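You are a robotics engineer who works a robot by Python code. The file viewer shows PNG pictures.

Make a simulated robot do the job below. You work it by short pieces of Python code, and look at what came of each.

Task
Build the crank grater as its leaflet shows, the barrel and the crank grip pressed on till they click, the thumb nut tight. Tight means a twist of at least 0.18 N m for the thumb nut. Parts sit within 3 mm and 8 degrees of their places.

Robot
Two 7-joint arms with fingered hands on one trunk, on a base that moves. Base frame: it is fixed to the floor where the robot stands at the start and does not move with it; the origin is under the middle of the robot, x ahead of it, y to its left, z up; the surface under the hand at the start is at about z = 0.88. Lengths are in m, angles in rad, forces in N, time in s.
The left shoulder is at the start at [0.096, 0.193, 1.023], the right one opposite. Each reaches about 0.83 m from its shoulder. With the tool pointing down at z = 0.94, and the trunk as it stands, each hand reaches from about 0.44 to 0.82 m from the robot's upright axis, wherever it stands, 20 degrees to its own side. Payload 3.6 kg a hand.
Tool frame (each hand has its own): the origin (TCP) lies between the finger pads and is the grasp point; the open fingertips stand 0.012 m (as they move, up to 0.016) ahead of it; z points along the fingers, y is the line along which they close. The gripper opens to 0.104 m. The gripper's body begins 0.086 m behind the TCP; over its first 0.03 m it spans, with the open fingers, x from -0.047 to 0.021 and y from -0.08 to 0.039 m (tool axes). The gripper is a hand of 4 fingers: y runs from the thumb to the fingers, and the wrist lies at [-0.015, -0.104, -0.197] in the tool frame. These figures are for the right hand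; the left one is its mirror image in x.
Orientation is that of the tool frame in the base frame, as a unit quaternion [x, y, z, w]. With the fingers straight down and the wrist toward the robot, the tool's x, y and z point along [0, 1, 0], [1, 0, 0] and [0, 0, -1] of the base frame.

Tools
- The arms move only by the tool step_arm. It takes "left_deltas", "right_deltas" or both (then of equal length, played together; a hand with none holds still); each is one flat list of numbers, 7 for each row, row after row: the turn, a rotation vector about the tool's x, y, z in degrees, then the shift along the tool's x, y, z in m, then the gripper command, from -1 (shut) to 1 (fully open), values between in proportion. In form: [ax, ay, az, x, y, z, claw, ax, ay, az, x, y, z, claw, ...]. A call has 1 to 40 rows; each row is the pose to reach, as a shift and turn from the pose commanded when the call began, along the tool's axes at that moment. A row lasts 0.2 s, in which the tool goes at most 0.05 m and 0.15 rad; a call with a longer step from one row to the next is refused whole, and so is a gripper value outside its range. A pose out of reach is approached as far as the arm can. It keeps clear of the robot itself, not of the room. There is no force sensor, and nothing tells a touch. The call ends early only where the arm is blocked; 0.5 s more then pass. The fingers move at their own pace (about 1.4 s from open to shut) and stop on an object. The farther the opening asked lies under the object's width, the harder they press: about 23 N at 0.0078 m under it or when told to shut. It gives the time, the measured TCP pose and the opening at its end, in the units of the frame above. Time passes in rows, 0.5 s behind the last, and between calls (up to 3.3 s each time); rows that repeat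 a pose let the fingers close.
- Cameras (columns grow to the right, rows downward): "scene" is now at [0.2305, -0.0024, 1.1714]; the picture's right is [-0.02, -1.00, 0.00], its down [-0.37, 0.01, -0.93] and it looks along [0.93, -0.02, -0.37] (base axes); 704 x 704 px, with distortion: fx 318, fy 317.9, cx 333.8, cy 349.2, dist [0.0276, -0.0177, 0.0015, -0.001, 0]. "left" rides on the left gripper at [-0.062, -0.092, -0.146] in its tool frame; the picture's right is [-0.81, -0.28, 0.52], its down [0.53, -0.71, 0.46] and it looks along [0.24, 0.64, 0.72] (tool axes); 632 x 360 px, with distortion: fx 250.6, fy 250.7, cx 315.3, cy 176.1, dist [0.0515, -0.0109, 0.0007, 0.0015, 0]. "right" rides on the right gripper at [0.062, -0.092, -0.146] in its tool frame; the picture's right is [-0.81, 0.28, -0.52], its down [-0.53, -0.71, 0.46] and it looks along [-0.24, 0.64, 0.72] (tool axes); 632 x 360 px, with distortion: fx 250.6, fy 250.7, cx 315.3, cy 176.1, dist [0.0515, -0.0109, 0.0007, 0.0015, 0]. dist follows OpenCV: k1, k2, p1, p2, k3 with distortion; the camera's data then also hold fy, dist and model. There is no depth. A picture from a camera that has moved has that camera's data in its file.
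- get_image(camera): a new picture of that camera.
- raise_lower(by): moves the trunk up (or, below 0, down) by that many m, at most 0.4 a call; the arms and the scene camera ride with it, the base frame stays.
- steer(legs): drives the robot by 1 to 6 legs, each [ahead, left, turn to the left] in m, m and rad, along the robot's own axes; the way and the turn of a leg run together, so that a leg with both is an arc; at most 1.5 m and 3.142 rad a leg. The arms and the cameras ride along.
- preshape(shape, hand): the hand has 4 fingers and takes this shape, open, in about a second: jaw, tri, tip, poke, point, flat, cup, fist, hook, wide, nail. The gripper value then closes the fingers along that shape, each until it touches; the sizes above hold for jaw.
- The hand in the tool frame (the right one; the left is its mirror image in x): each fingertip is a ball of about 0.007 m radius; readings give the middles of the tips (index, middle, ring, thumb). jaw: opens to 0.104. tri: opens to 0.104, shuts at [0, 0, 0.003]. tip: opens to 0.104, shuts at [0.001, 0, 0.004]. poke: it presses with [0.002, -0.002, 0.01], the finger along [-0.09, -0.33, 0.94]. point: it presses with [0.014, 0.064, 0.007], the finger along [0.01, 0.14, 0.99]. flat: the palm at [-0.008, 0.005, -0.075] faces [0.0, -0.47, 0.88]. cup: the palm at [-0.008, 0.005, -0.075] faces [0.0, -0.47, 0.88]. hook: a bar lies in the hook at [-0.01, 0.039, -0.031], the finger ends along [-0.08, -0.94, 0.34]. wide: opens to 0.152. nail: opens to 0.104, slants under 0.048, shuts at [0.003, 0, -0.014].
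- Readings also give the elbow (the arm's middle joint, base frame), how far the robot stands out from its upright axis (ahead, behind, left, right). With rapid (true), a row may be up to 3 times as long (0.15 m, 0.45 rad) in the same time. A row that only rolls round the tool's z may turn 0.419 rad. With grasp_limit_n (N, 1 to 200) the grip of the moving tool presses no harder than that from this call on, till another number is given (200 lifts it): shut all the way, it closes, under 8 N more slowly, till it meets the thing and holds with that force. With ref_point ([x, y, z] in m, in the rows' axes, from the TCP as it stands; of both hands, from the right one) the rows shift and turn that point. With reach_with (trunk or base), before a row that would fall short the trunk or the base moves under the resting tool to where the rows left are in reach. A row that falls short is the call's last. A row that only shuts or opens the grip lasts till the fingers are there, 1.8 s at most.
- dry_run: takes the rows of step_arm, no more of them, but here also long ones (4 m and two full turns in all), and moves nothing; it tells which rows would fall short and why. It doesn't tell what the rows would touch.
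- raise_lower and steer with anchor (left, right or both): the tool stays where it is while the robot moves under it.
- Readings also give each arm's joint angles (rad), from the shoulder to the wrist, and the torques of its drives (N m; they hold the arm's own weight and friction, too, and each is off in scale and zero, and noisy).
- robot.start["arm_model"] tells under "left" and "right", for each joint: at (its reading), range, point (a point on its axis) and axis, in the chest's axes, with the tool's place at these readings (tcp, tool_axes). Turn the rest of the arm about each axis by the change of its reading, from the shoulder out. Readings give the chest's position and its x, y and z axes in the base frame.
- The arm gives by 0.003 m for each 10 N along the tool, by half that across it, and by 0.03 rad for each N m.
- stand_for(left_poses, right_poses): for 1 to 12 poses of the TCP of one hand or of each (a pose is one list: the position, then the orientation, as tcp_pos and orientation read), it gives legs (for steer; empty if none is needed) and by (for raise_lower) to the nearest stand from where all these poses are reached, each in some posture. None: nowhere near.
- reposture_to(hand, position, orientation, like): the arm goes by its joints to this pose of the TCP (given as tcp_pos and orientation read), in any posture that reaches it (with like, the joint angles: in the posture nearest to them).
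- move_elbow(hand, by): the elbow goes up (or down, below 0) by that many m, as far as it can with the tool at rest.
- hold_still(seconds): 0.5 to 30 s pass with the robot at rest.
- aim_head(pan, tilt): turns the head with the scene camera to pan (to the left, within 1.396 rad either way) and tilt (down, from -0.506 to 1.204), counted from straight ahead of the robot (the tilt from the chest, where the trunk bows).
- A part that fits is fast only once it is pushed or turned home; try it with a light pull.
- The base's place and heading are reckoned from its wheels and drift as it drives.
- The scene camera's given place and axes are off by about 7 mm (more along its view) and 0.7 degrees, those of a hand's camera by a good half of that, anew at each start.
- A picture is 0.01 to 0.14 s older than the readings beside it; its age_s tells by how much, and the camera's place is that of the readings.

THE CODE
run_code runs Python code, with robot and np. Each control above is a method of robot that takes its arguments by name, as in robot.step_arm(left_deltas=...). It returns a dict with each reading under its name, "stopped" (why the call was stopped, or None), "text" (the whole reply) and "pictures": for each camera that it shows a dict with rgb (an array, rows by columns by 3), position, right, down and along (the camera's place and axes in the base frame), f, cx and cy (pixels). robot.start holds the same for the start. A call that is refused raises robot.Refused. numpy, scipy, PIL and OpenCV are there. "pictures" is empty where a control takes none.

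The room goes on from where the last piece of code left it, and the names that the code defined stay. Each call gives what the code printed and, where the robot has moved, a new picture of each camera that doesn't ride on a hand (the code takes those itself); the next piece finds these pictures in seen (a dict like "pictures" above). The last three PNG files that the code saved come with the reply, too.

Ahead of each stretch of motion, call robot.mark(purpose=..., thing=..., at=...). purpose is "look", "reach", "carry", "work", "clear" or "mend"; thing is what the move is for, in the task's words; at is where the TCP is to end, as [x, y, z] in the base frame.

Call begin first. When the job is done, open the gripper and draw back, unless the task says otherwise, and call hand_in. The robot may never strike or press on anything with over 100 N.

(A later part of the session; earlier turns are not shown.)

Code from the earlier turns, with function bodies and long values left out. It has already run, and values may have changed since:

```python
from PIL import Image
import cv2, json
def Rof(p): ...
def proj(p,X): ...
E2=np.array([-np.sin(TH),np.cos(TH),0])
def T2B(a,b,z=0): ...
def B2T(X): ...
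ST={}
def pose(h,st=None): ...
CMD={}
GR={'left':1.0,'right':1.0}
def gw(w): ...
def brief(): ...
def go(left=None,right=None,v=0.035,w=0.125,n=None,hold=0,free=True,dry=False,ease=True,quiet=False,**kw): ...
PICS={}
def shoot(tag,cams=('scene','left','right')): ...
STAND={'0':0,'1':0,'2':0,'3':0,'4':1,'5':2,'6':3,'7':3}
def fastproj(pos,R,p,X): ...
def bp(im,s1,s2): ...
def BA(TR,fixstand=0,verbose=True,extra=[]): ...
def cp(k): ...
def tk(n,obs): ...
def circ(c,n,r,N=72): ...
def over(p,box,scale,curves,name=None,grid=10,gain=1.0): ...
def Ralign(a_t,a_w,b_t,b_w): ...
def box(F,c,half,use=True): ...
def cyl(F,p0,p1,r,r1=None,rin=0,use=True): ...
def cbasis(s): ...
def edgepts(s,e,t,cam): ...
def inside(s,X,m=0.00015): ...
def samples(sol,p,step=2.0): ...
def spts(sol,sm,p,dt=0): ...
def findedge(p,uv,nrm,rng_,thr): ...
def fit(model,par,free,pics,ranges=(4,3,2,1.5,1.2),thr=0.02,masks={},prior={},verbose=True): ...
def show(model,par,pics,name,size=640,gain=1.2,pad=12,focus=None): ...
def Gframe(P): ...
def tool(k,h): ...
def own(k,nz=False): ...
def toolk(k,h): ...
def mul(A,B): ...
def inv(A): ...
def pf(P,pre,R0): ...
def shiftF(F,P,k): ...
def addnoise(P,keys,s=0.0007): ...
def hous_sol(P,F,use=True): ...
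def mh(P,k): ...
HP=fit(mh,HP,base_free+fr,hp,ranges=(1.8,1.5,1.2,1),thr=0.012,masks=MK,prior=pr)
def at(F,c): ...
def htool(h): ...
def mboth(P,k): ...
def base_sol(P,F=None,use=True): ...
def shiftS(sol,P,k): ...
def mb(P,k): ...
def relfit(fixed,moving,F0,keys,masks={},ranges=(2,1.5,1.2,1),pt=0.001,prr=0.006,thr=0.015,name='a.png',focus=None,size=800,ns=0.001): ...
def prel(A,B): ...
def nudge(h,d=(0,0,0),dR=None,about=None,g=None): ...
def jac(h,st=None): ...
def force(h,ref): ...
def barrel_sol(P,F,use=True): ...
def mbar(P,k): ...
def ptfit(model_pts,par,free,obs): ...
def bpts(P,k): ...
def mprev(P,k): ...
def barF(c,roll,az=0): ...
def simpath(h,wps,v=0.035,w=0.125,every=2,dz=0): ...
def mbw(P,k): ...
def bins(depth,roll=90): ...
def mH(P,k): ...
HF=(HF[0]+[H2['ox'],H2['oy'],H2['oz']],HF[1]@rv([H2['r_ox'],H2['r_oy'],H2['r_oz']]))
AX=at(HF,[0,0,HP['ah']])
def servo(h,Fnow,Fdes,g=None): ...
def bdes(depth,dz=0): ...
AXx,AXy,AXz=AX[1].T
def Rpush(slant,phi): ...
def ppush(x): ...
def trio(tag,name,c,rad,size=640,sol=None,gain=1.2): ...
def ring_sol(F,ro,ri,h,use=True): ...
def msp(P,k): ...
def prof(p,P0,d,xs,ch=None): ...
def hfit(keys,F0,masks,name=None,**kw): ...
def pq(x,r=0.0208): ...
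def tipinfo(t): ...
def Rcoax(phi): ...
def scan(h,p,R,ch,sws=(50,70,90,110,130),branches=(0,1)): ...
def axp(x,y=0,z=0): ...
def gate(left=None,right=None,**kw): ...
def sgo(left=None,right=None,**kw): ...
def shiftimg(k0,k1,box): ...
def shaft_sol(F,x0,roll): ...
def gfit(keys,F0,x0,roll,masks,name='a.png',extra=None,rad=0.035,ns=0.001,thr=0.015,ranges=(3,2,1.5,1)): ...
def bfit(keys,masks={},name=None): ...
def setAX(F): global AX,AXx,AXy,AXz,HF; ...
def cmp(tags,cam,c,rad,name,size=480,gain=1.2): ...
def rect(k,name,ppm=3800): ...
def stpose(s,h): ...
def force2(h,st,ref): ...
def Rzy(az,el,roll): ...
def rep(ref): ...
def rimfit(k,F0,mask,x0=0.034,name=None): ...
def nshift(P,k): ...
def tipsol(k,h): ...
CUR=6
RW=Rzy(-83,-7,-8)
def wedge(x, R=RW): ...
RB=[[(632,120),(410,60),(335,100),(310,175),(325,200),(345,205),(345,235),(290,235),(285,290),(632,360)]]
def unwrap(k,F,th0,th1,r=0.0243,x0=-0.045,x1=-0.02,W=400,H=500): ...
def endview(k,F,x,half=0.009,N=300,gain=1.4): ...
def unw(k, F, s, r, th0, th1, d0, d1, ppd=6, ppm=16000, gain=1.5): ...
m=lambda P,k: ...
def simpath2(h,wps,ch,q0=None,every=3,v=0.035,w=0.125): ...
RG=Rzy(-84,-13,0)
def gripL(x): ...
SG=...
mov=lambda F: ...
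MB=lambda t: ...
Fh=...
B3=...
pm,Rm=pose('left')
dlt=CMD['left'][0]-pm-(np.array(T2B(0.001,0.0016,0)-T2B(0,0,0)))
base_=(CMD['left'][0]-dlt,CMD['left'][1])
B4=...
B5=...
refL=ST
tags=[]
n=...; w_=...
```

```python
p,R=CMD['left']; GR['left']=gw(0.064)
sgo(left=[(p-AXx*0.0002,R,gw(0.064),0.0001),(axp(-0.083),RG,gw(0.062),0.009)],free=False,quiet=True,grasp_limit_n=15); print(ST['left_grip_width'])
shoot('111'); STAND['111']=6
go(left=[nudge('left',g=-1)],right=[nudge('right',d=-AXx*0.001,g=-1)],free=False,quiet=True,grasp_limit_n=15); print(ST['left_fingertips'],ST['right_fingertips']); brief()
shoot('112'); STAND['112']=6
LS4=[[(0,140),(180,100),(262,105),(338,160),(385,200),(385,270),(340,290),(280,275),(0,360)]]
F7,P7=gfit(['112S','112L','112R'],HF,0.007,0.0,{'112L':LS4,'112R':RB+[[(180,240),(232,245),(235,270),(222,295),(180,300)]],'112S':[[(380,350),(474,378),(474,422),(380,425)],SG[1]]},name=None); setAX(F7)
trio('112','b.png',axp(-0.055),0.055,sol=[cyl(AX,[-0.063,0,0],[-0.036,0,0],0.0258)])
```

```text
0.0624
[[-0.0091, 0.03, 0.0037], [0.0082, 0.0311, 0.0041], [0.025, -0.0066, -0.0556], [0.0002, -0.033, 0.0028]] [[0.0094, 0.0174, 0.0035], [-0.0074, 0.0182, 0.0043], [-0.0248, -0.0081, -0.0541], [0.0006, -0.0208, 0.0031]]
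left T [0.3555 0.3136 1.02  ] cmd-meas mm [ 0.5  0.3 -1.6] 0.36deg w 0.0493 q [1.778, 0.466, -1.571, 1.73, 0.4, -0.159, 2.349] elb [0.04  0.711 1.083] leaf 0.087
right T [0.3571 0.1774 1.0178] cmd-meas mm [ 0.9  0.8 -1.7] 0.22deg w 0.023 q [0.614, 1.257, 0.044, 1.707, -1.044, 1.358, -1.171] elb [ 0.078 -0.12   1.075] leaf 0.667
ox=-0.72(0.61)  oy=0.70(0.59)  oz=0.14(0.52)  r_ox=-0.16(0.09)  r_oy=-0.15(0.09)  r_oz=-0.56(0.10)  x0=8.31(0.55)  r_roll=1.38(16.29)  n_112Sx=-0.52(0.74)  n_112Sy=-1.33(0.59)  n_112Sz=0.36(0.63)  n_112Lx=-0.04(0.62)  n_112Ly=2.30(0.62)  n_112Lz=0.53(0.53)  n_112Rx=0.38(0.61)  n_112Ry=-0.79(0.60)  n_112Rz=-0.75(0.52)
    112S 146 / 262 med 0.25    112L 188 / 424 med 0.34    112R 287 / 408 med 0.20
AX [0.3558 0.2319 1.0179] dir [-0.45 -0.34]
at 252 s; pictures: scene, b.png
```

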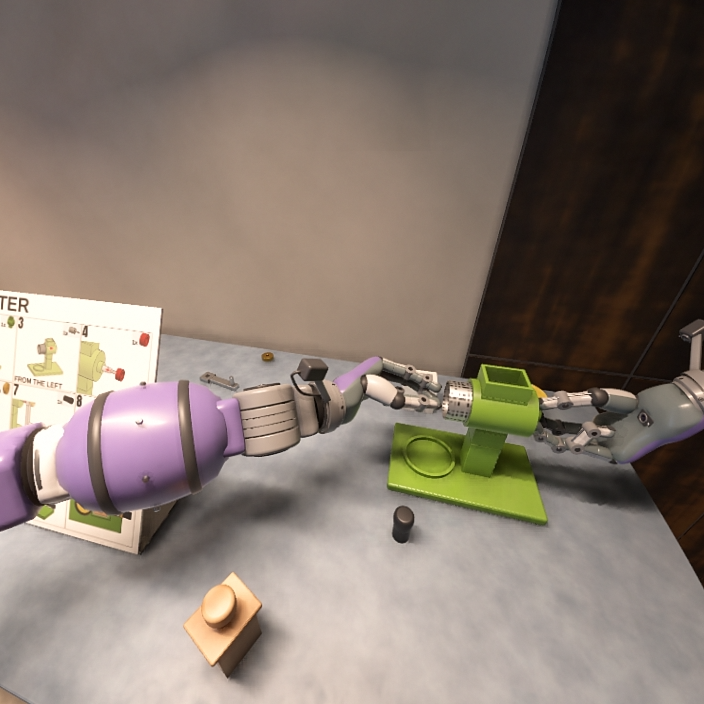

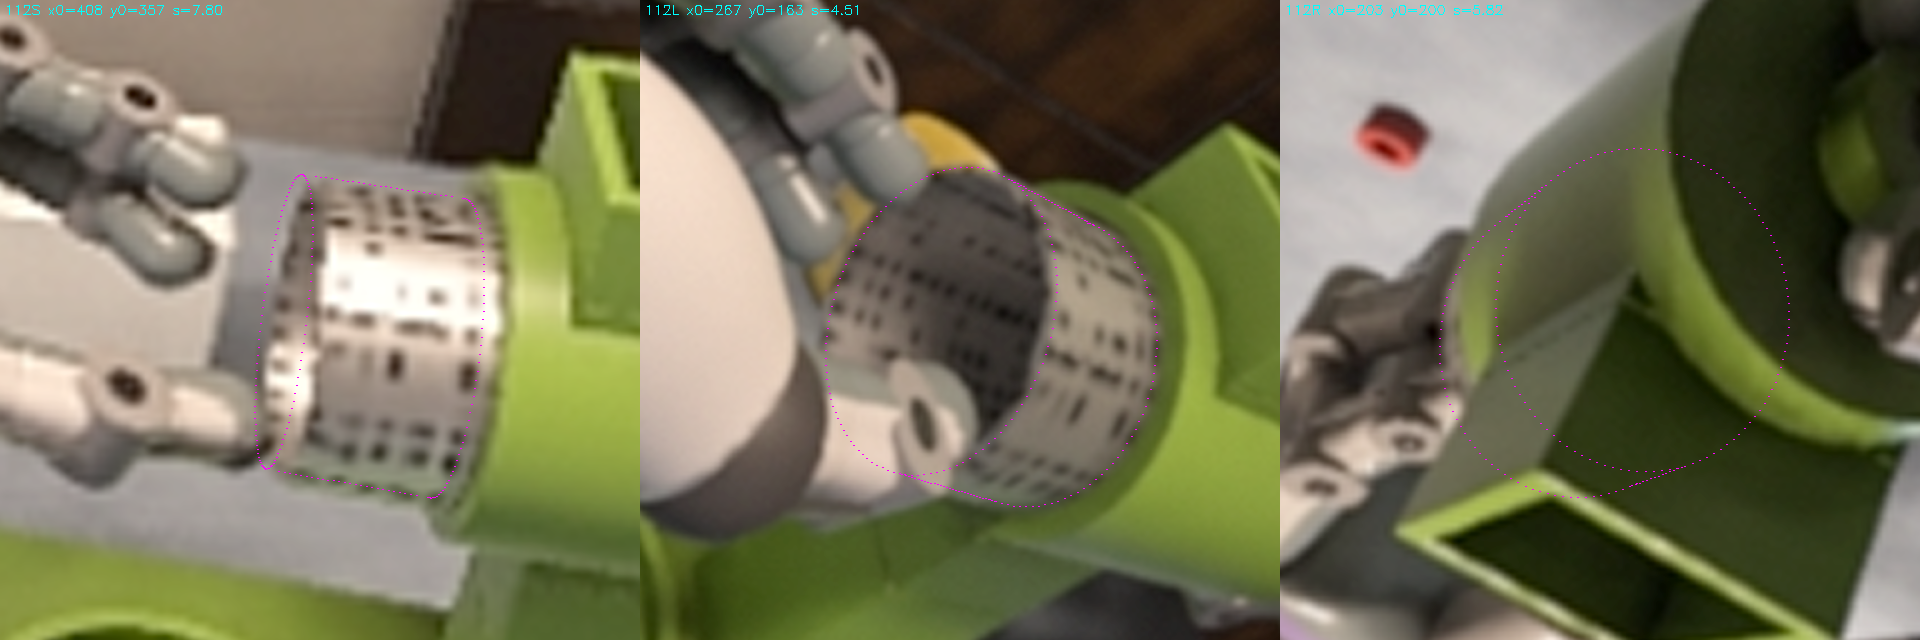

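```python
go(left=[nudge('left',g=-1)],free=False,quiet=True,grasp_limit_n=15); print(ST['left_fingertips'],ST['left_grip_width'],ST['right_fingertips'])
assert ST['left_grip_width']<0.004
robot.mark(purpose='work',thing='barrel (press till it clicks)',at=[float(x) for x in wedge(-0.04)])
Fn=toolk('112L','left'); off=nshift(P7,'112L')*np.array([1,0.5,1])
w1=servo('left',Fn,(axp(-0.068)+off,RG)); w2=servo('left',Fn,(wedge(-0.069)+off,RW))
sgo(left=[(*w1,0.008),(*w2,0.006)],free=False,quiet=True); brief()
shoot('113'); STAND['113']=6; refL=ST; refR=ST; n=114; tags=['113']
for d in(0.009,0.009,0.005):
    go(left=[nudge('left',d=AXx*d)],free=False,v=0.0018,ease=False,quiet=True)
    fl=force2('left',ST,refL); t=str(n); n+=1; shoot(t); STAND[t]=6; tags.append(t)
    print(t,B2T(pose('left')[0]),fl,np.round((B2T(CMD['left'][0])-B2T(pose('left')[0]))*1e3,1),'| R',force2('right',ST,refR))
    if -fl[1]>5: break
cmp(tags,'L',axp(-0.04),0.04,'a.png',480,gain=1.4); cmp(tags,'S',axp(0.06),0.03,'b.png',480,gain=1.5)
```

```text
[[-0.0093, 0.0029, 0.0035], [0.0092, 0.0028, 0.0044], [0.025, -0.0066, -0.0556], [-0.0001, -0.0072, 0.0026]] 0.0 [[0.0094, 0.0131, 0.0048], [-0.0089, 0.0144, 0.0044], [-0.0245, -0.0038, -0.0658], [-0.0015, -0.0174, 0.0019]]
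left T [0.3568 0.2744 1.0156] cmd-meas mm [ 0.8  0.6 -0.8] 0.23deg w 0.0 q [1.665, 0.363, -1.477, 1.717, 0.358, -0.274, 2.456] elb [0.049 0.682 1.051] leaf 0.099
right T [0.3571 0.1776 1.0174] cmd-meas mm [ 0.9  0.6 -1.3] 0.32deg w 0.0157 q [0.613, 1.255, 0.044, 1.707, -1.045, 1.356, -1.171] elb [ 0.078 -0.12   1.074] leaf 0.667
114 [0.358  0.2655 1.0143] [-0.4 -0.8 -0.5] [-0.5  0.5  0.4] | R [ 0.  -0.3  0.6]
115 [0.3575 0.2581 1.0139] [-0.5 -1.5 -0.6] [-0.1 -1.1  0.7] | R [ 0.4 -0.5  1.1]
116 [0.3569 0.2531 1.0166] [-0.3 -4.3 -2.5] [ 0.5 -1.1 -2. ] | R [0.2 0.3 1.3]
at 258 s; pictures: scene, a.png, b.png
```

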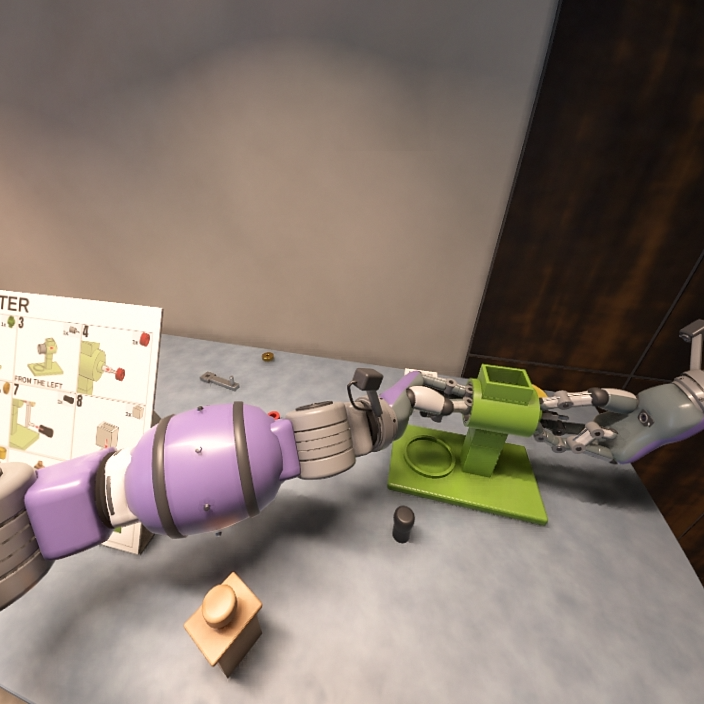

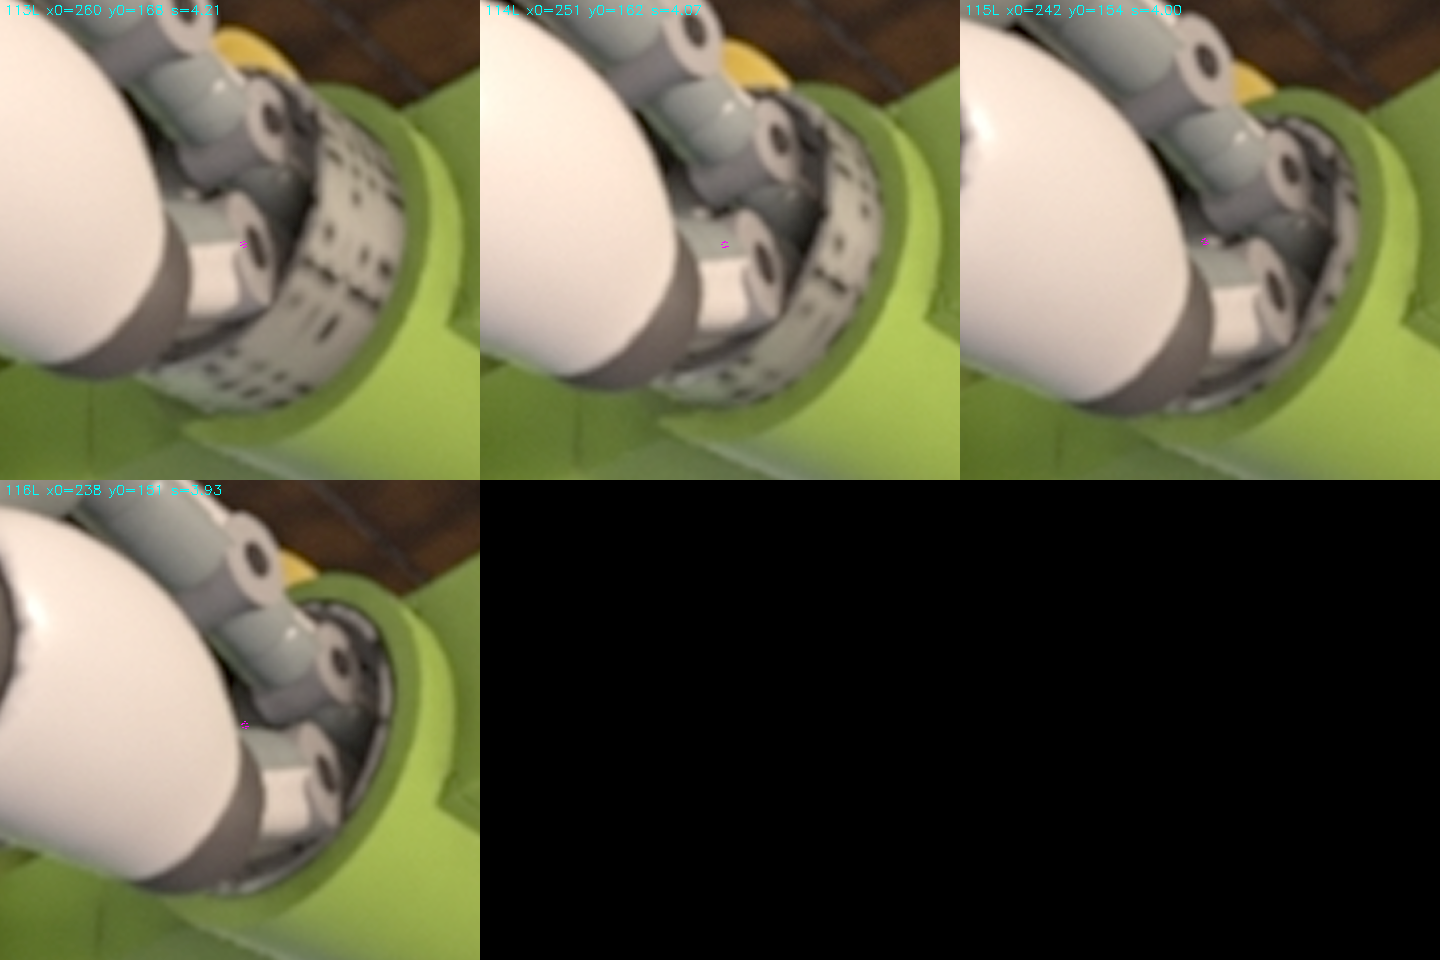

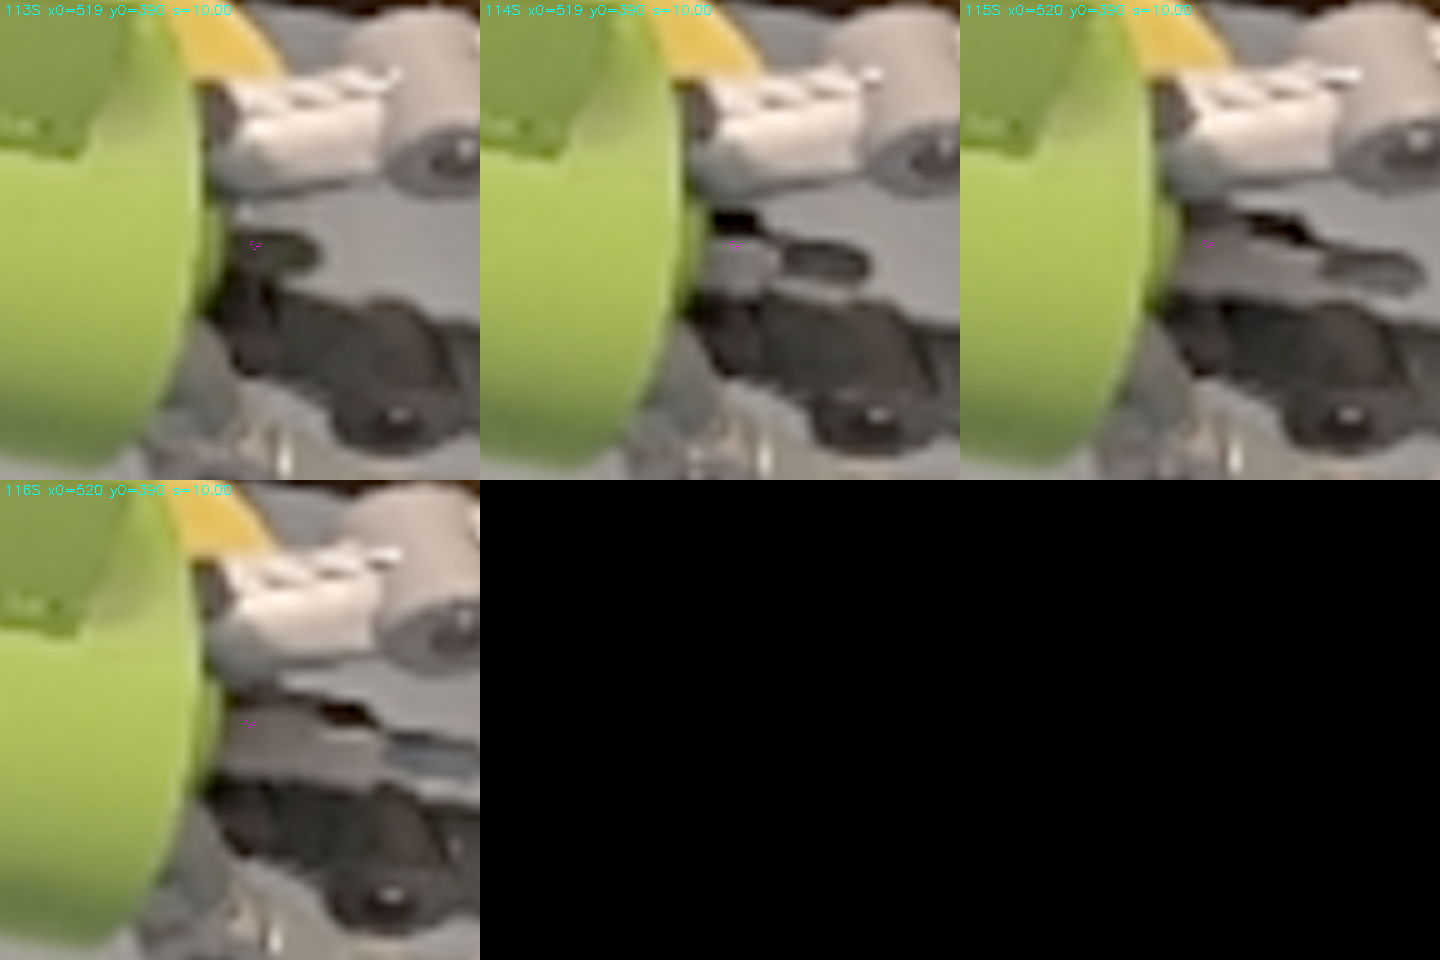

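```python
def rectim(k,x0,x1,y0,y1,ppm=9000):
    p=cp(k); o=T2B(0.274,1.066,1.143); u=-E2; v=T2B(0.122,0,0.88)-T2B(0.274,0,1.143); Lv=np.linalg.norm(v); v/=Lv
    xs,ys=np.meshgrid(np.arange(x0,x1,1/ppm),np.arange(y0,y1,1/ppm))
    X=o+xs[...,None]*u+ys[...,None]*v; uv=fastproj(p['position'],Rof(p),p,X.reshape(-1,3))[0].reshape(*xs.shape,2).astype(np.float32)
    return cv2.remap(p['rgb'],uv[...,0],uv[...,1],cv2.INTER_CUBIC)
ims=[rectim(k,0.32,0.44,0.215,0.3,6000) for k in['16S','69S','99S','103S','5S','10S']]
Image.fromarray(np.vstack([np.hstack(ims[:2]),np.hstack(ims[2:4]),np.hstack(ims[4:])])).save('a.png')
ims=[rectim(k,0.32,0.44,0.04,0.12,6000) for k in['16S','72S','91S','116S']]
Image.fromarray(np.vstack([np.hstack(ims[:2]),np.hstack(ims[2:4])])).save('b.png')
ims=[rectim(k,0.015,0.225,0.115,0.21,7000) for k in['16S','13S']]
Image.fromarray(np.vstack(ims)).save('c.png')
```

```text
at 258 s; pictures: a.png, b.png, c.png
```

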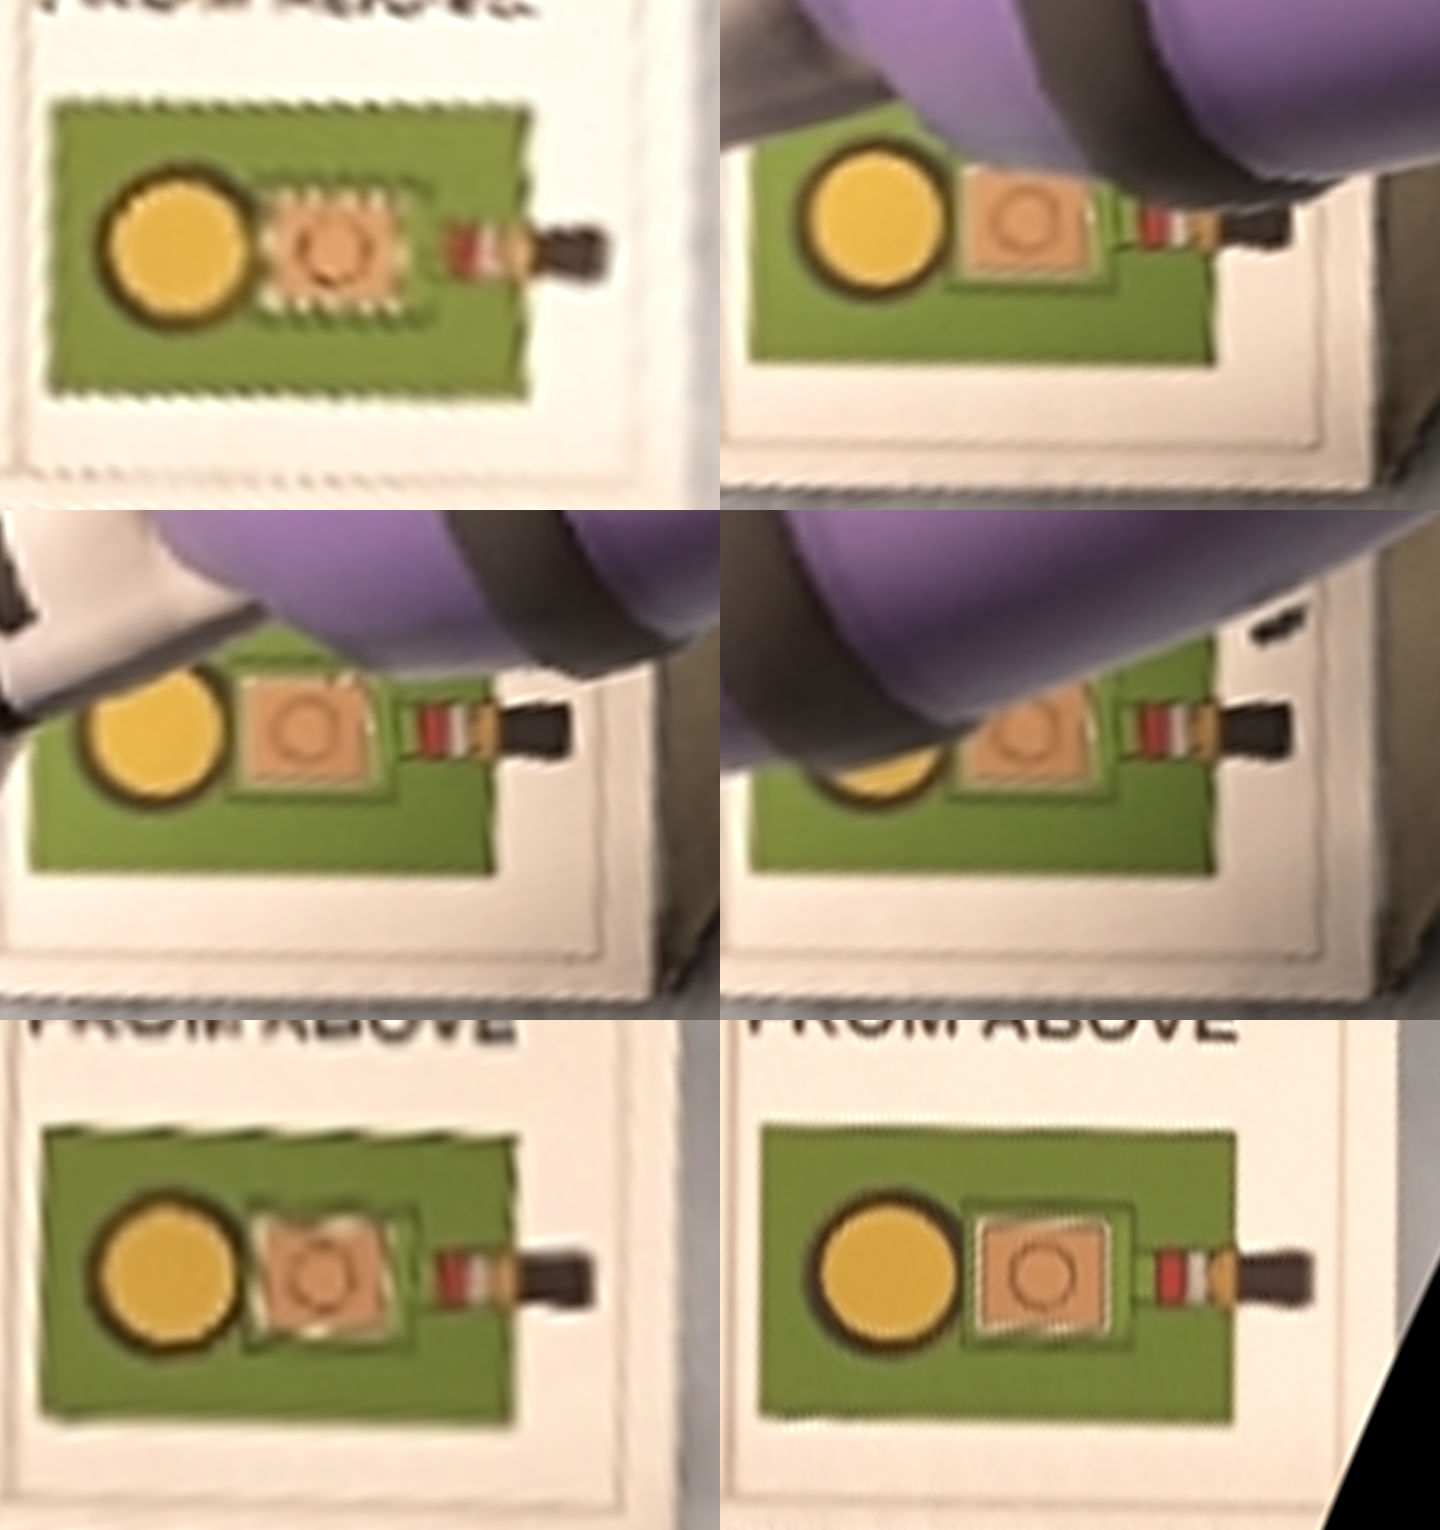

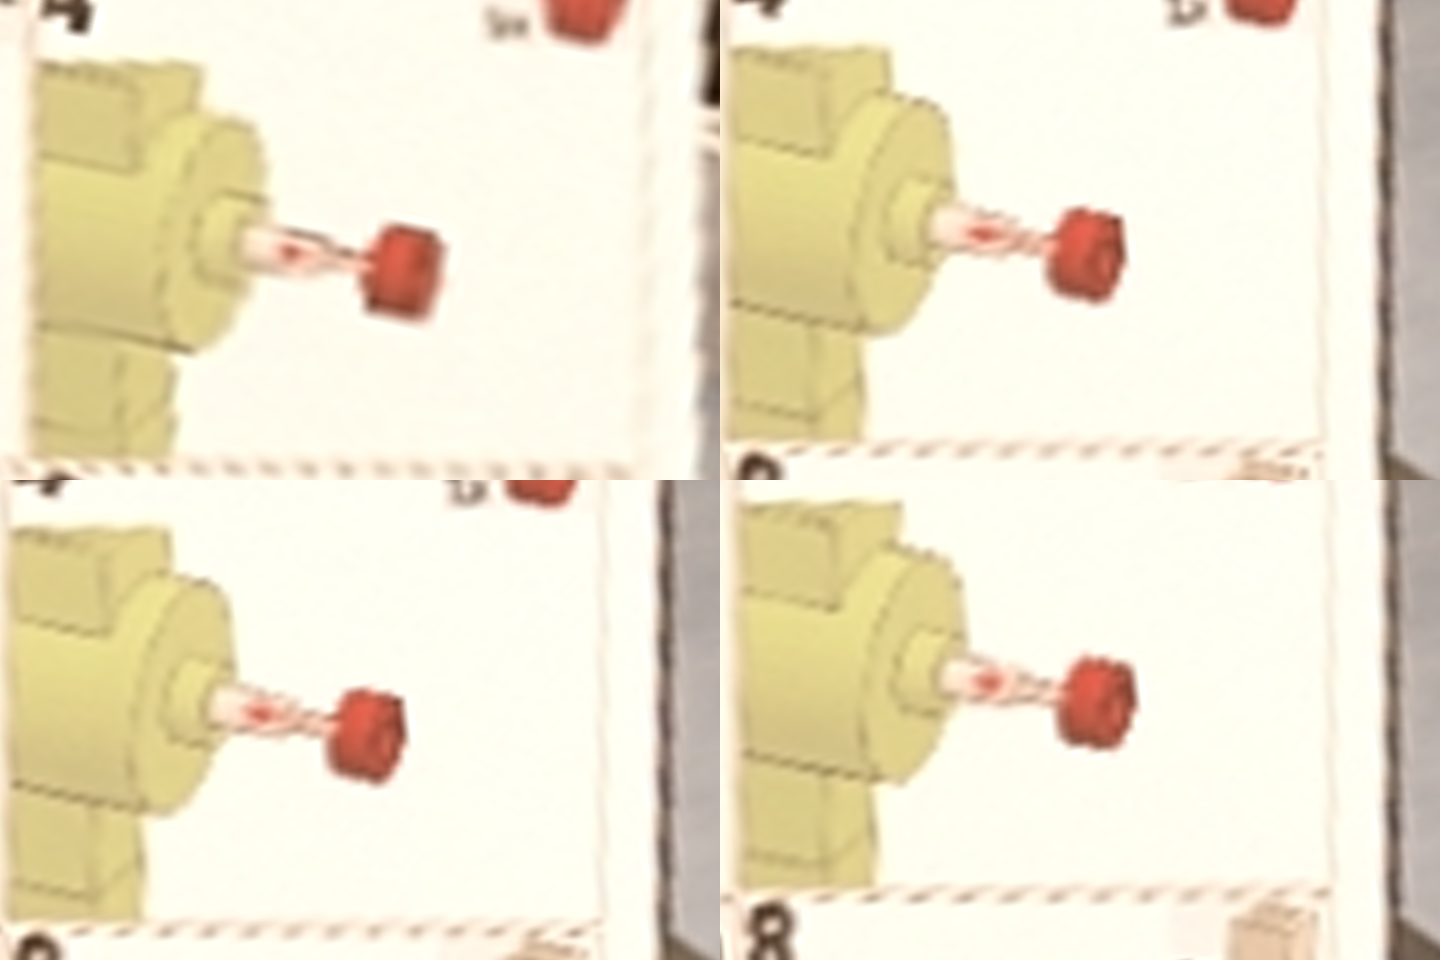

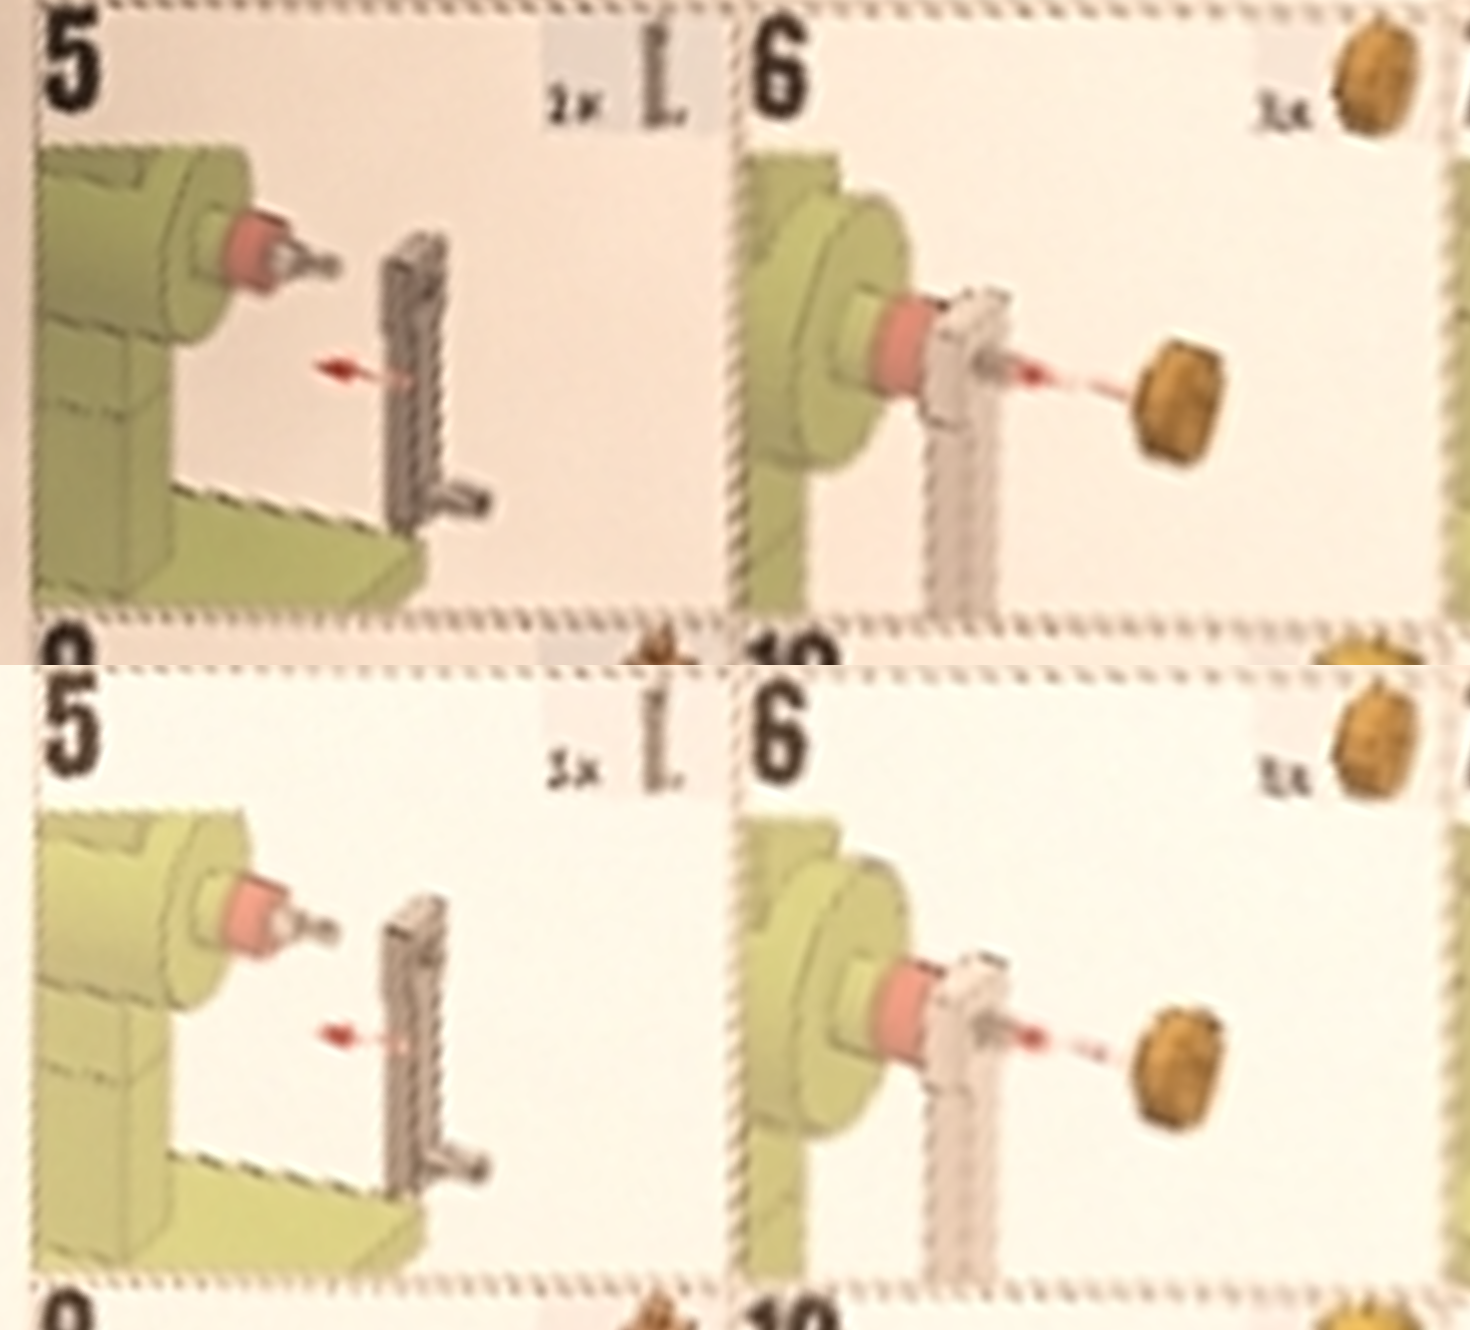

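```python
F103,_=rimfit('103L',HF,[[(0,140),(180,100),(262,120),(330,150),(378,230),(372,280),(300,300),(0,360)]],x0=-0.055)
p=own('103L'); x0,y0,sc=355,205,12
im=cv2.resize(p['rgb'][y0:y0+90,x0:x0+70],None,fx=sc,fy=sc,interpolation=cv2.INTER_CUBIC); im=(255*(np.clip(im/160.,0,1))**(1/1.5)).astype(np.uint8); im2=im.copy()
for x,col in[(0.030,(255,0,0)),(0.035,(255,0,255)),(0.040,(0,255,255)),(-0.035,(255,255,255))]:
    th=np.radians(np.arange(0,360,3)); X=F103[0]+np.stack([np.full_like(th,x),0.027*np.cos(th),HP['ah']+0.027*np.sin(th)],1)@F103[1].T
    for u,v in (proj(p,X)-[x0,y0]+.5)*sc: cv2.circle(im2,(int(u),int(v)),1,col,-1)
Image.fromarray(np.hstack([im,im2])).save('a.png')
c=T2B(0.4263,0.9542,0.94); L=[]
for k in PICS:
    if int(k[:-1])>17: continue
    L.append(k)
print(L)
```

```text
ox=1.07(0.35)  oy=-0.60(0.55)  oz=0.46(0.14)  r_ox=0.93(0.17)  r_oy=-0.71(0.15)  r_oz=1.19(0.14)  x0=-54.84(0.60)
    103L 310 / 449 med 0.29
['0S', '1S', '2S', '3S', '4S', '0L', '2L', '4L', '0R', '2R', '4R', '5S', '5L', '5R', '6S', '6L', '6R', '7S', '7L', '7R', '8R', '9R', '10R', '10S', '11S', '11L', '11R', '12S', '12L', '12R', '13L', '13S', '14L', '15L', '16S', '16L', '16R', '17S', '17L', '17R']
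at 258 s; pictures: a.png
```

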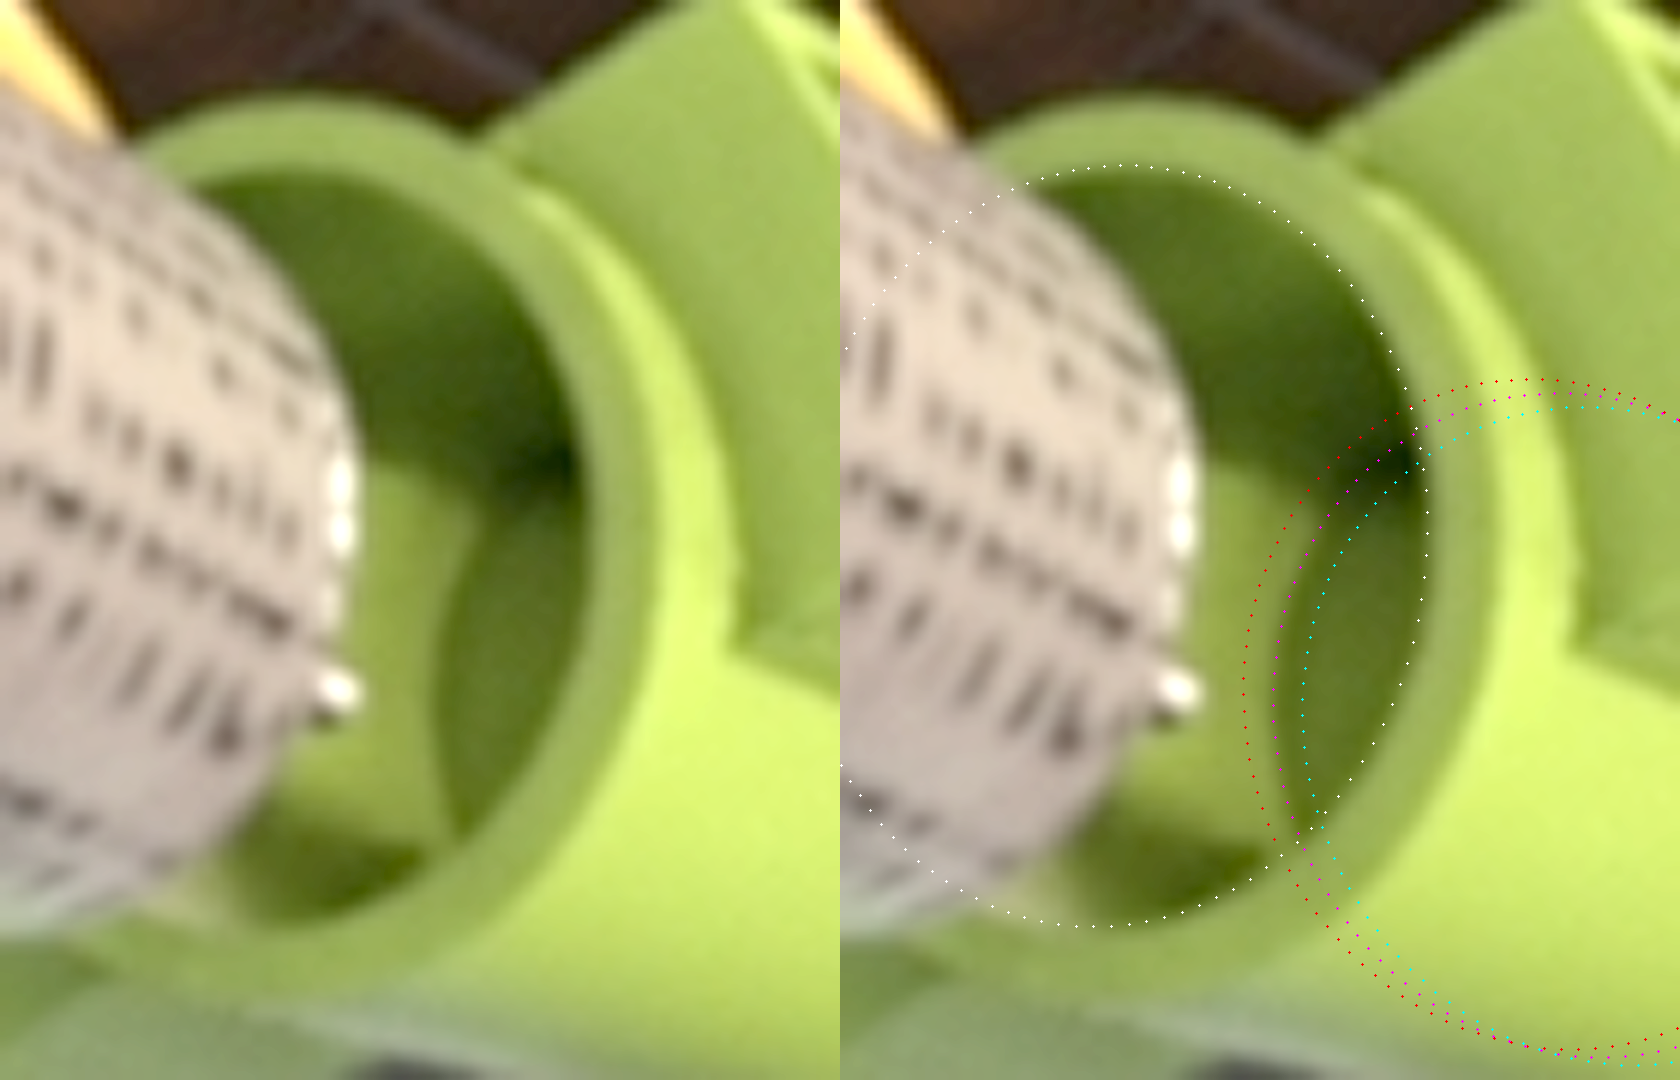

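```python
import inspect
shoot('117'); STAND['117']=CUR
from PIL import Image
for k,n in(('117S','s.png'),('117L','l.png'),('117R','r.png')):
    im=Image.fromarray(PICS[k]['rgb']); im=im.resize((im.width*2,im.height*2),Image.LANCZOS); im.save(n)
print(robot.start['text'][:3000])
print(refL is refR, force2('left',ST,refL),force2('right',ST,refR))
brief()
```

```text
time: 0.0
left_tcp_pos: [0.4947, 0.1636, 1.1458]
left_orientation: [0.707, 0.707, 0.0, 0.0]
left_grip_width: 0.1035
left_shape: jaw
left_fingertips: [[-0.006, 0.0578, 0.0031], [0.0101, 0.0592, 0.0045], [0.0282, 0.0601, 0.0006], [0.0004, -0.0587, 0.0028]]
left_joint angles: [2.637, 0.7, -1.004, 1.719, 1.454, -2.011, 0.946]
left_joint torques: [11.67, -1.91, 5.58, -0.86, -0.51, 0.29, -0.02]
left_elbow: [0.3233, 0.3787, 1.1412]
right_tcp_pos: [0.4601, -0.2076, 1.1399]
right_orientation: [0.707, 0.707, 0.0, 0.0]
right_grip_width: 0.1035
right_shape: jaw
right_fingertips: [[0.0057, 0.0577, 0.0029], [-0.0106, 0.0587, 0.0042], [-0.0279, 0.0593, -0.0006], [-0.0001, -0.0594, 0.0013]]
right_joint angles: [2.66, 0.873, -0.997, 1.847, -1.583, 2.011, -2.206]
right_joint torques: [7.62, -2.8, 7.5, -1.15, -0.32, -0.59, 0.07]
right_elbow: [0.2855, -0.4153, 1.1329]
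trunk travel left (down, up): [-0.25, 0.286]
robot x, y, heading: [0.0003, 0.0012, -0.002]
stands out: [0.571, 0.292, 0.452, 0.493]
chest position: [0.0801, 0.0007, 1.0351]
chest axes: [[0.8012, 0.0, -0.5984], [0.0, 1.0, 0.0], [0.5984, 0.0, 0.8012]]
head pan, tilt: [-0.023, 0.382]
True [-0.3 -4.3 -2.5] [0.2 0.3 1.3]
left T [0.3569 0.2531 1.0166] cmd-meas mm [ 0.5 -1.1 -2. ] 0.46deg w 0.0 q [1.656, 0.311, -1.475, 1.707, 0.302, -0.316, 2.499] elb [0.056 0.67  1.045] leaf 0.103
right T [0.3571 0.1777 1.0173] cmd-meas mm [ 0.8  0.5 -1.2] 0.30deg w 0.0158 q [0.613, 1.257, 0.045, 1.707, -1.044, 1.358, -1.171] elb [ 0.077 -0.118  1.074] leaf 0.665
at 258 s; pictures: s.png, l.png, r.png
```

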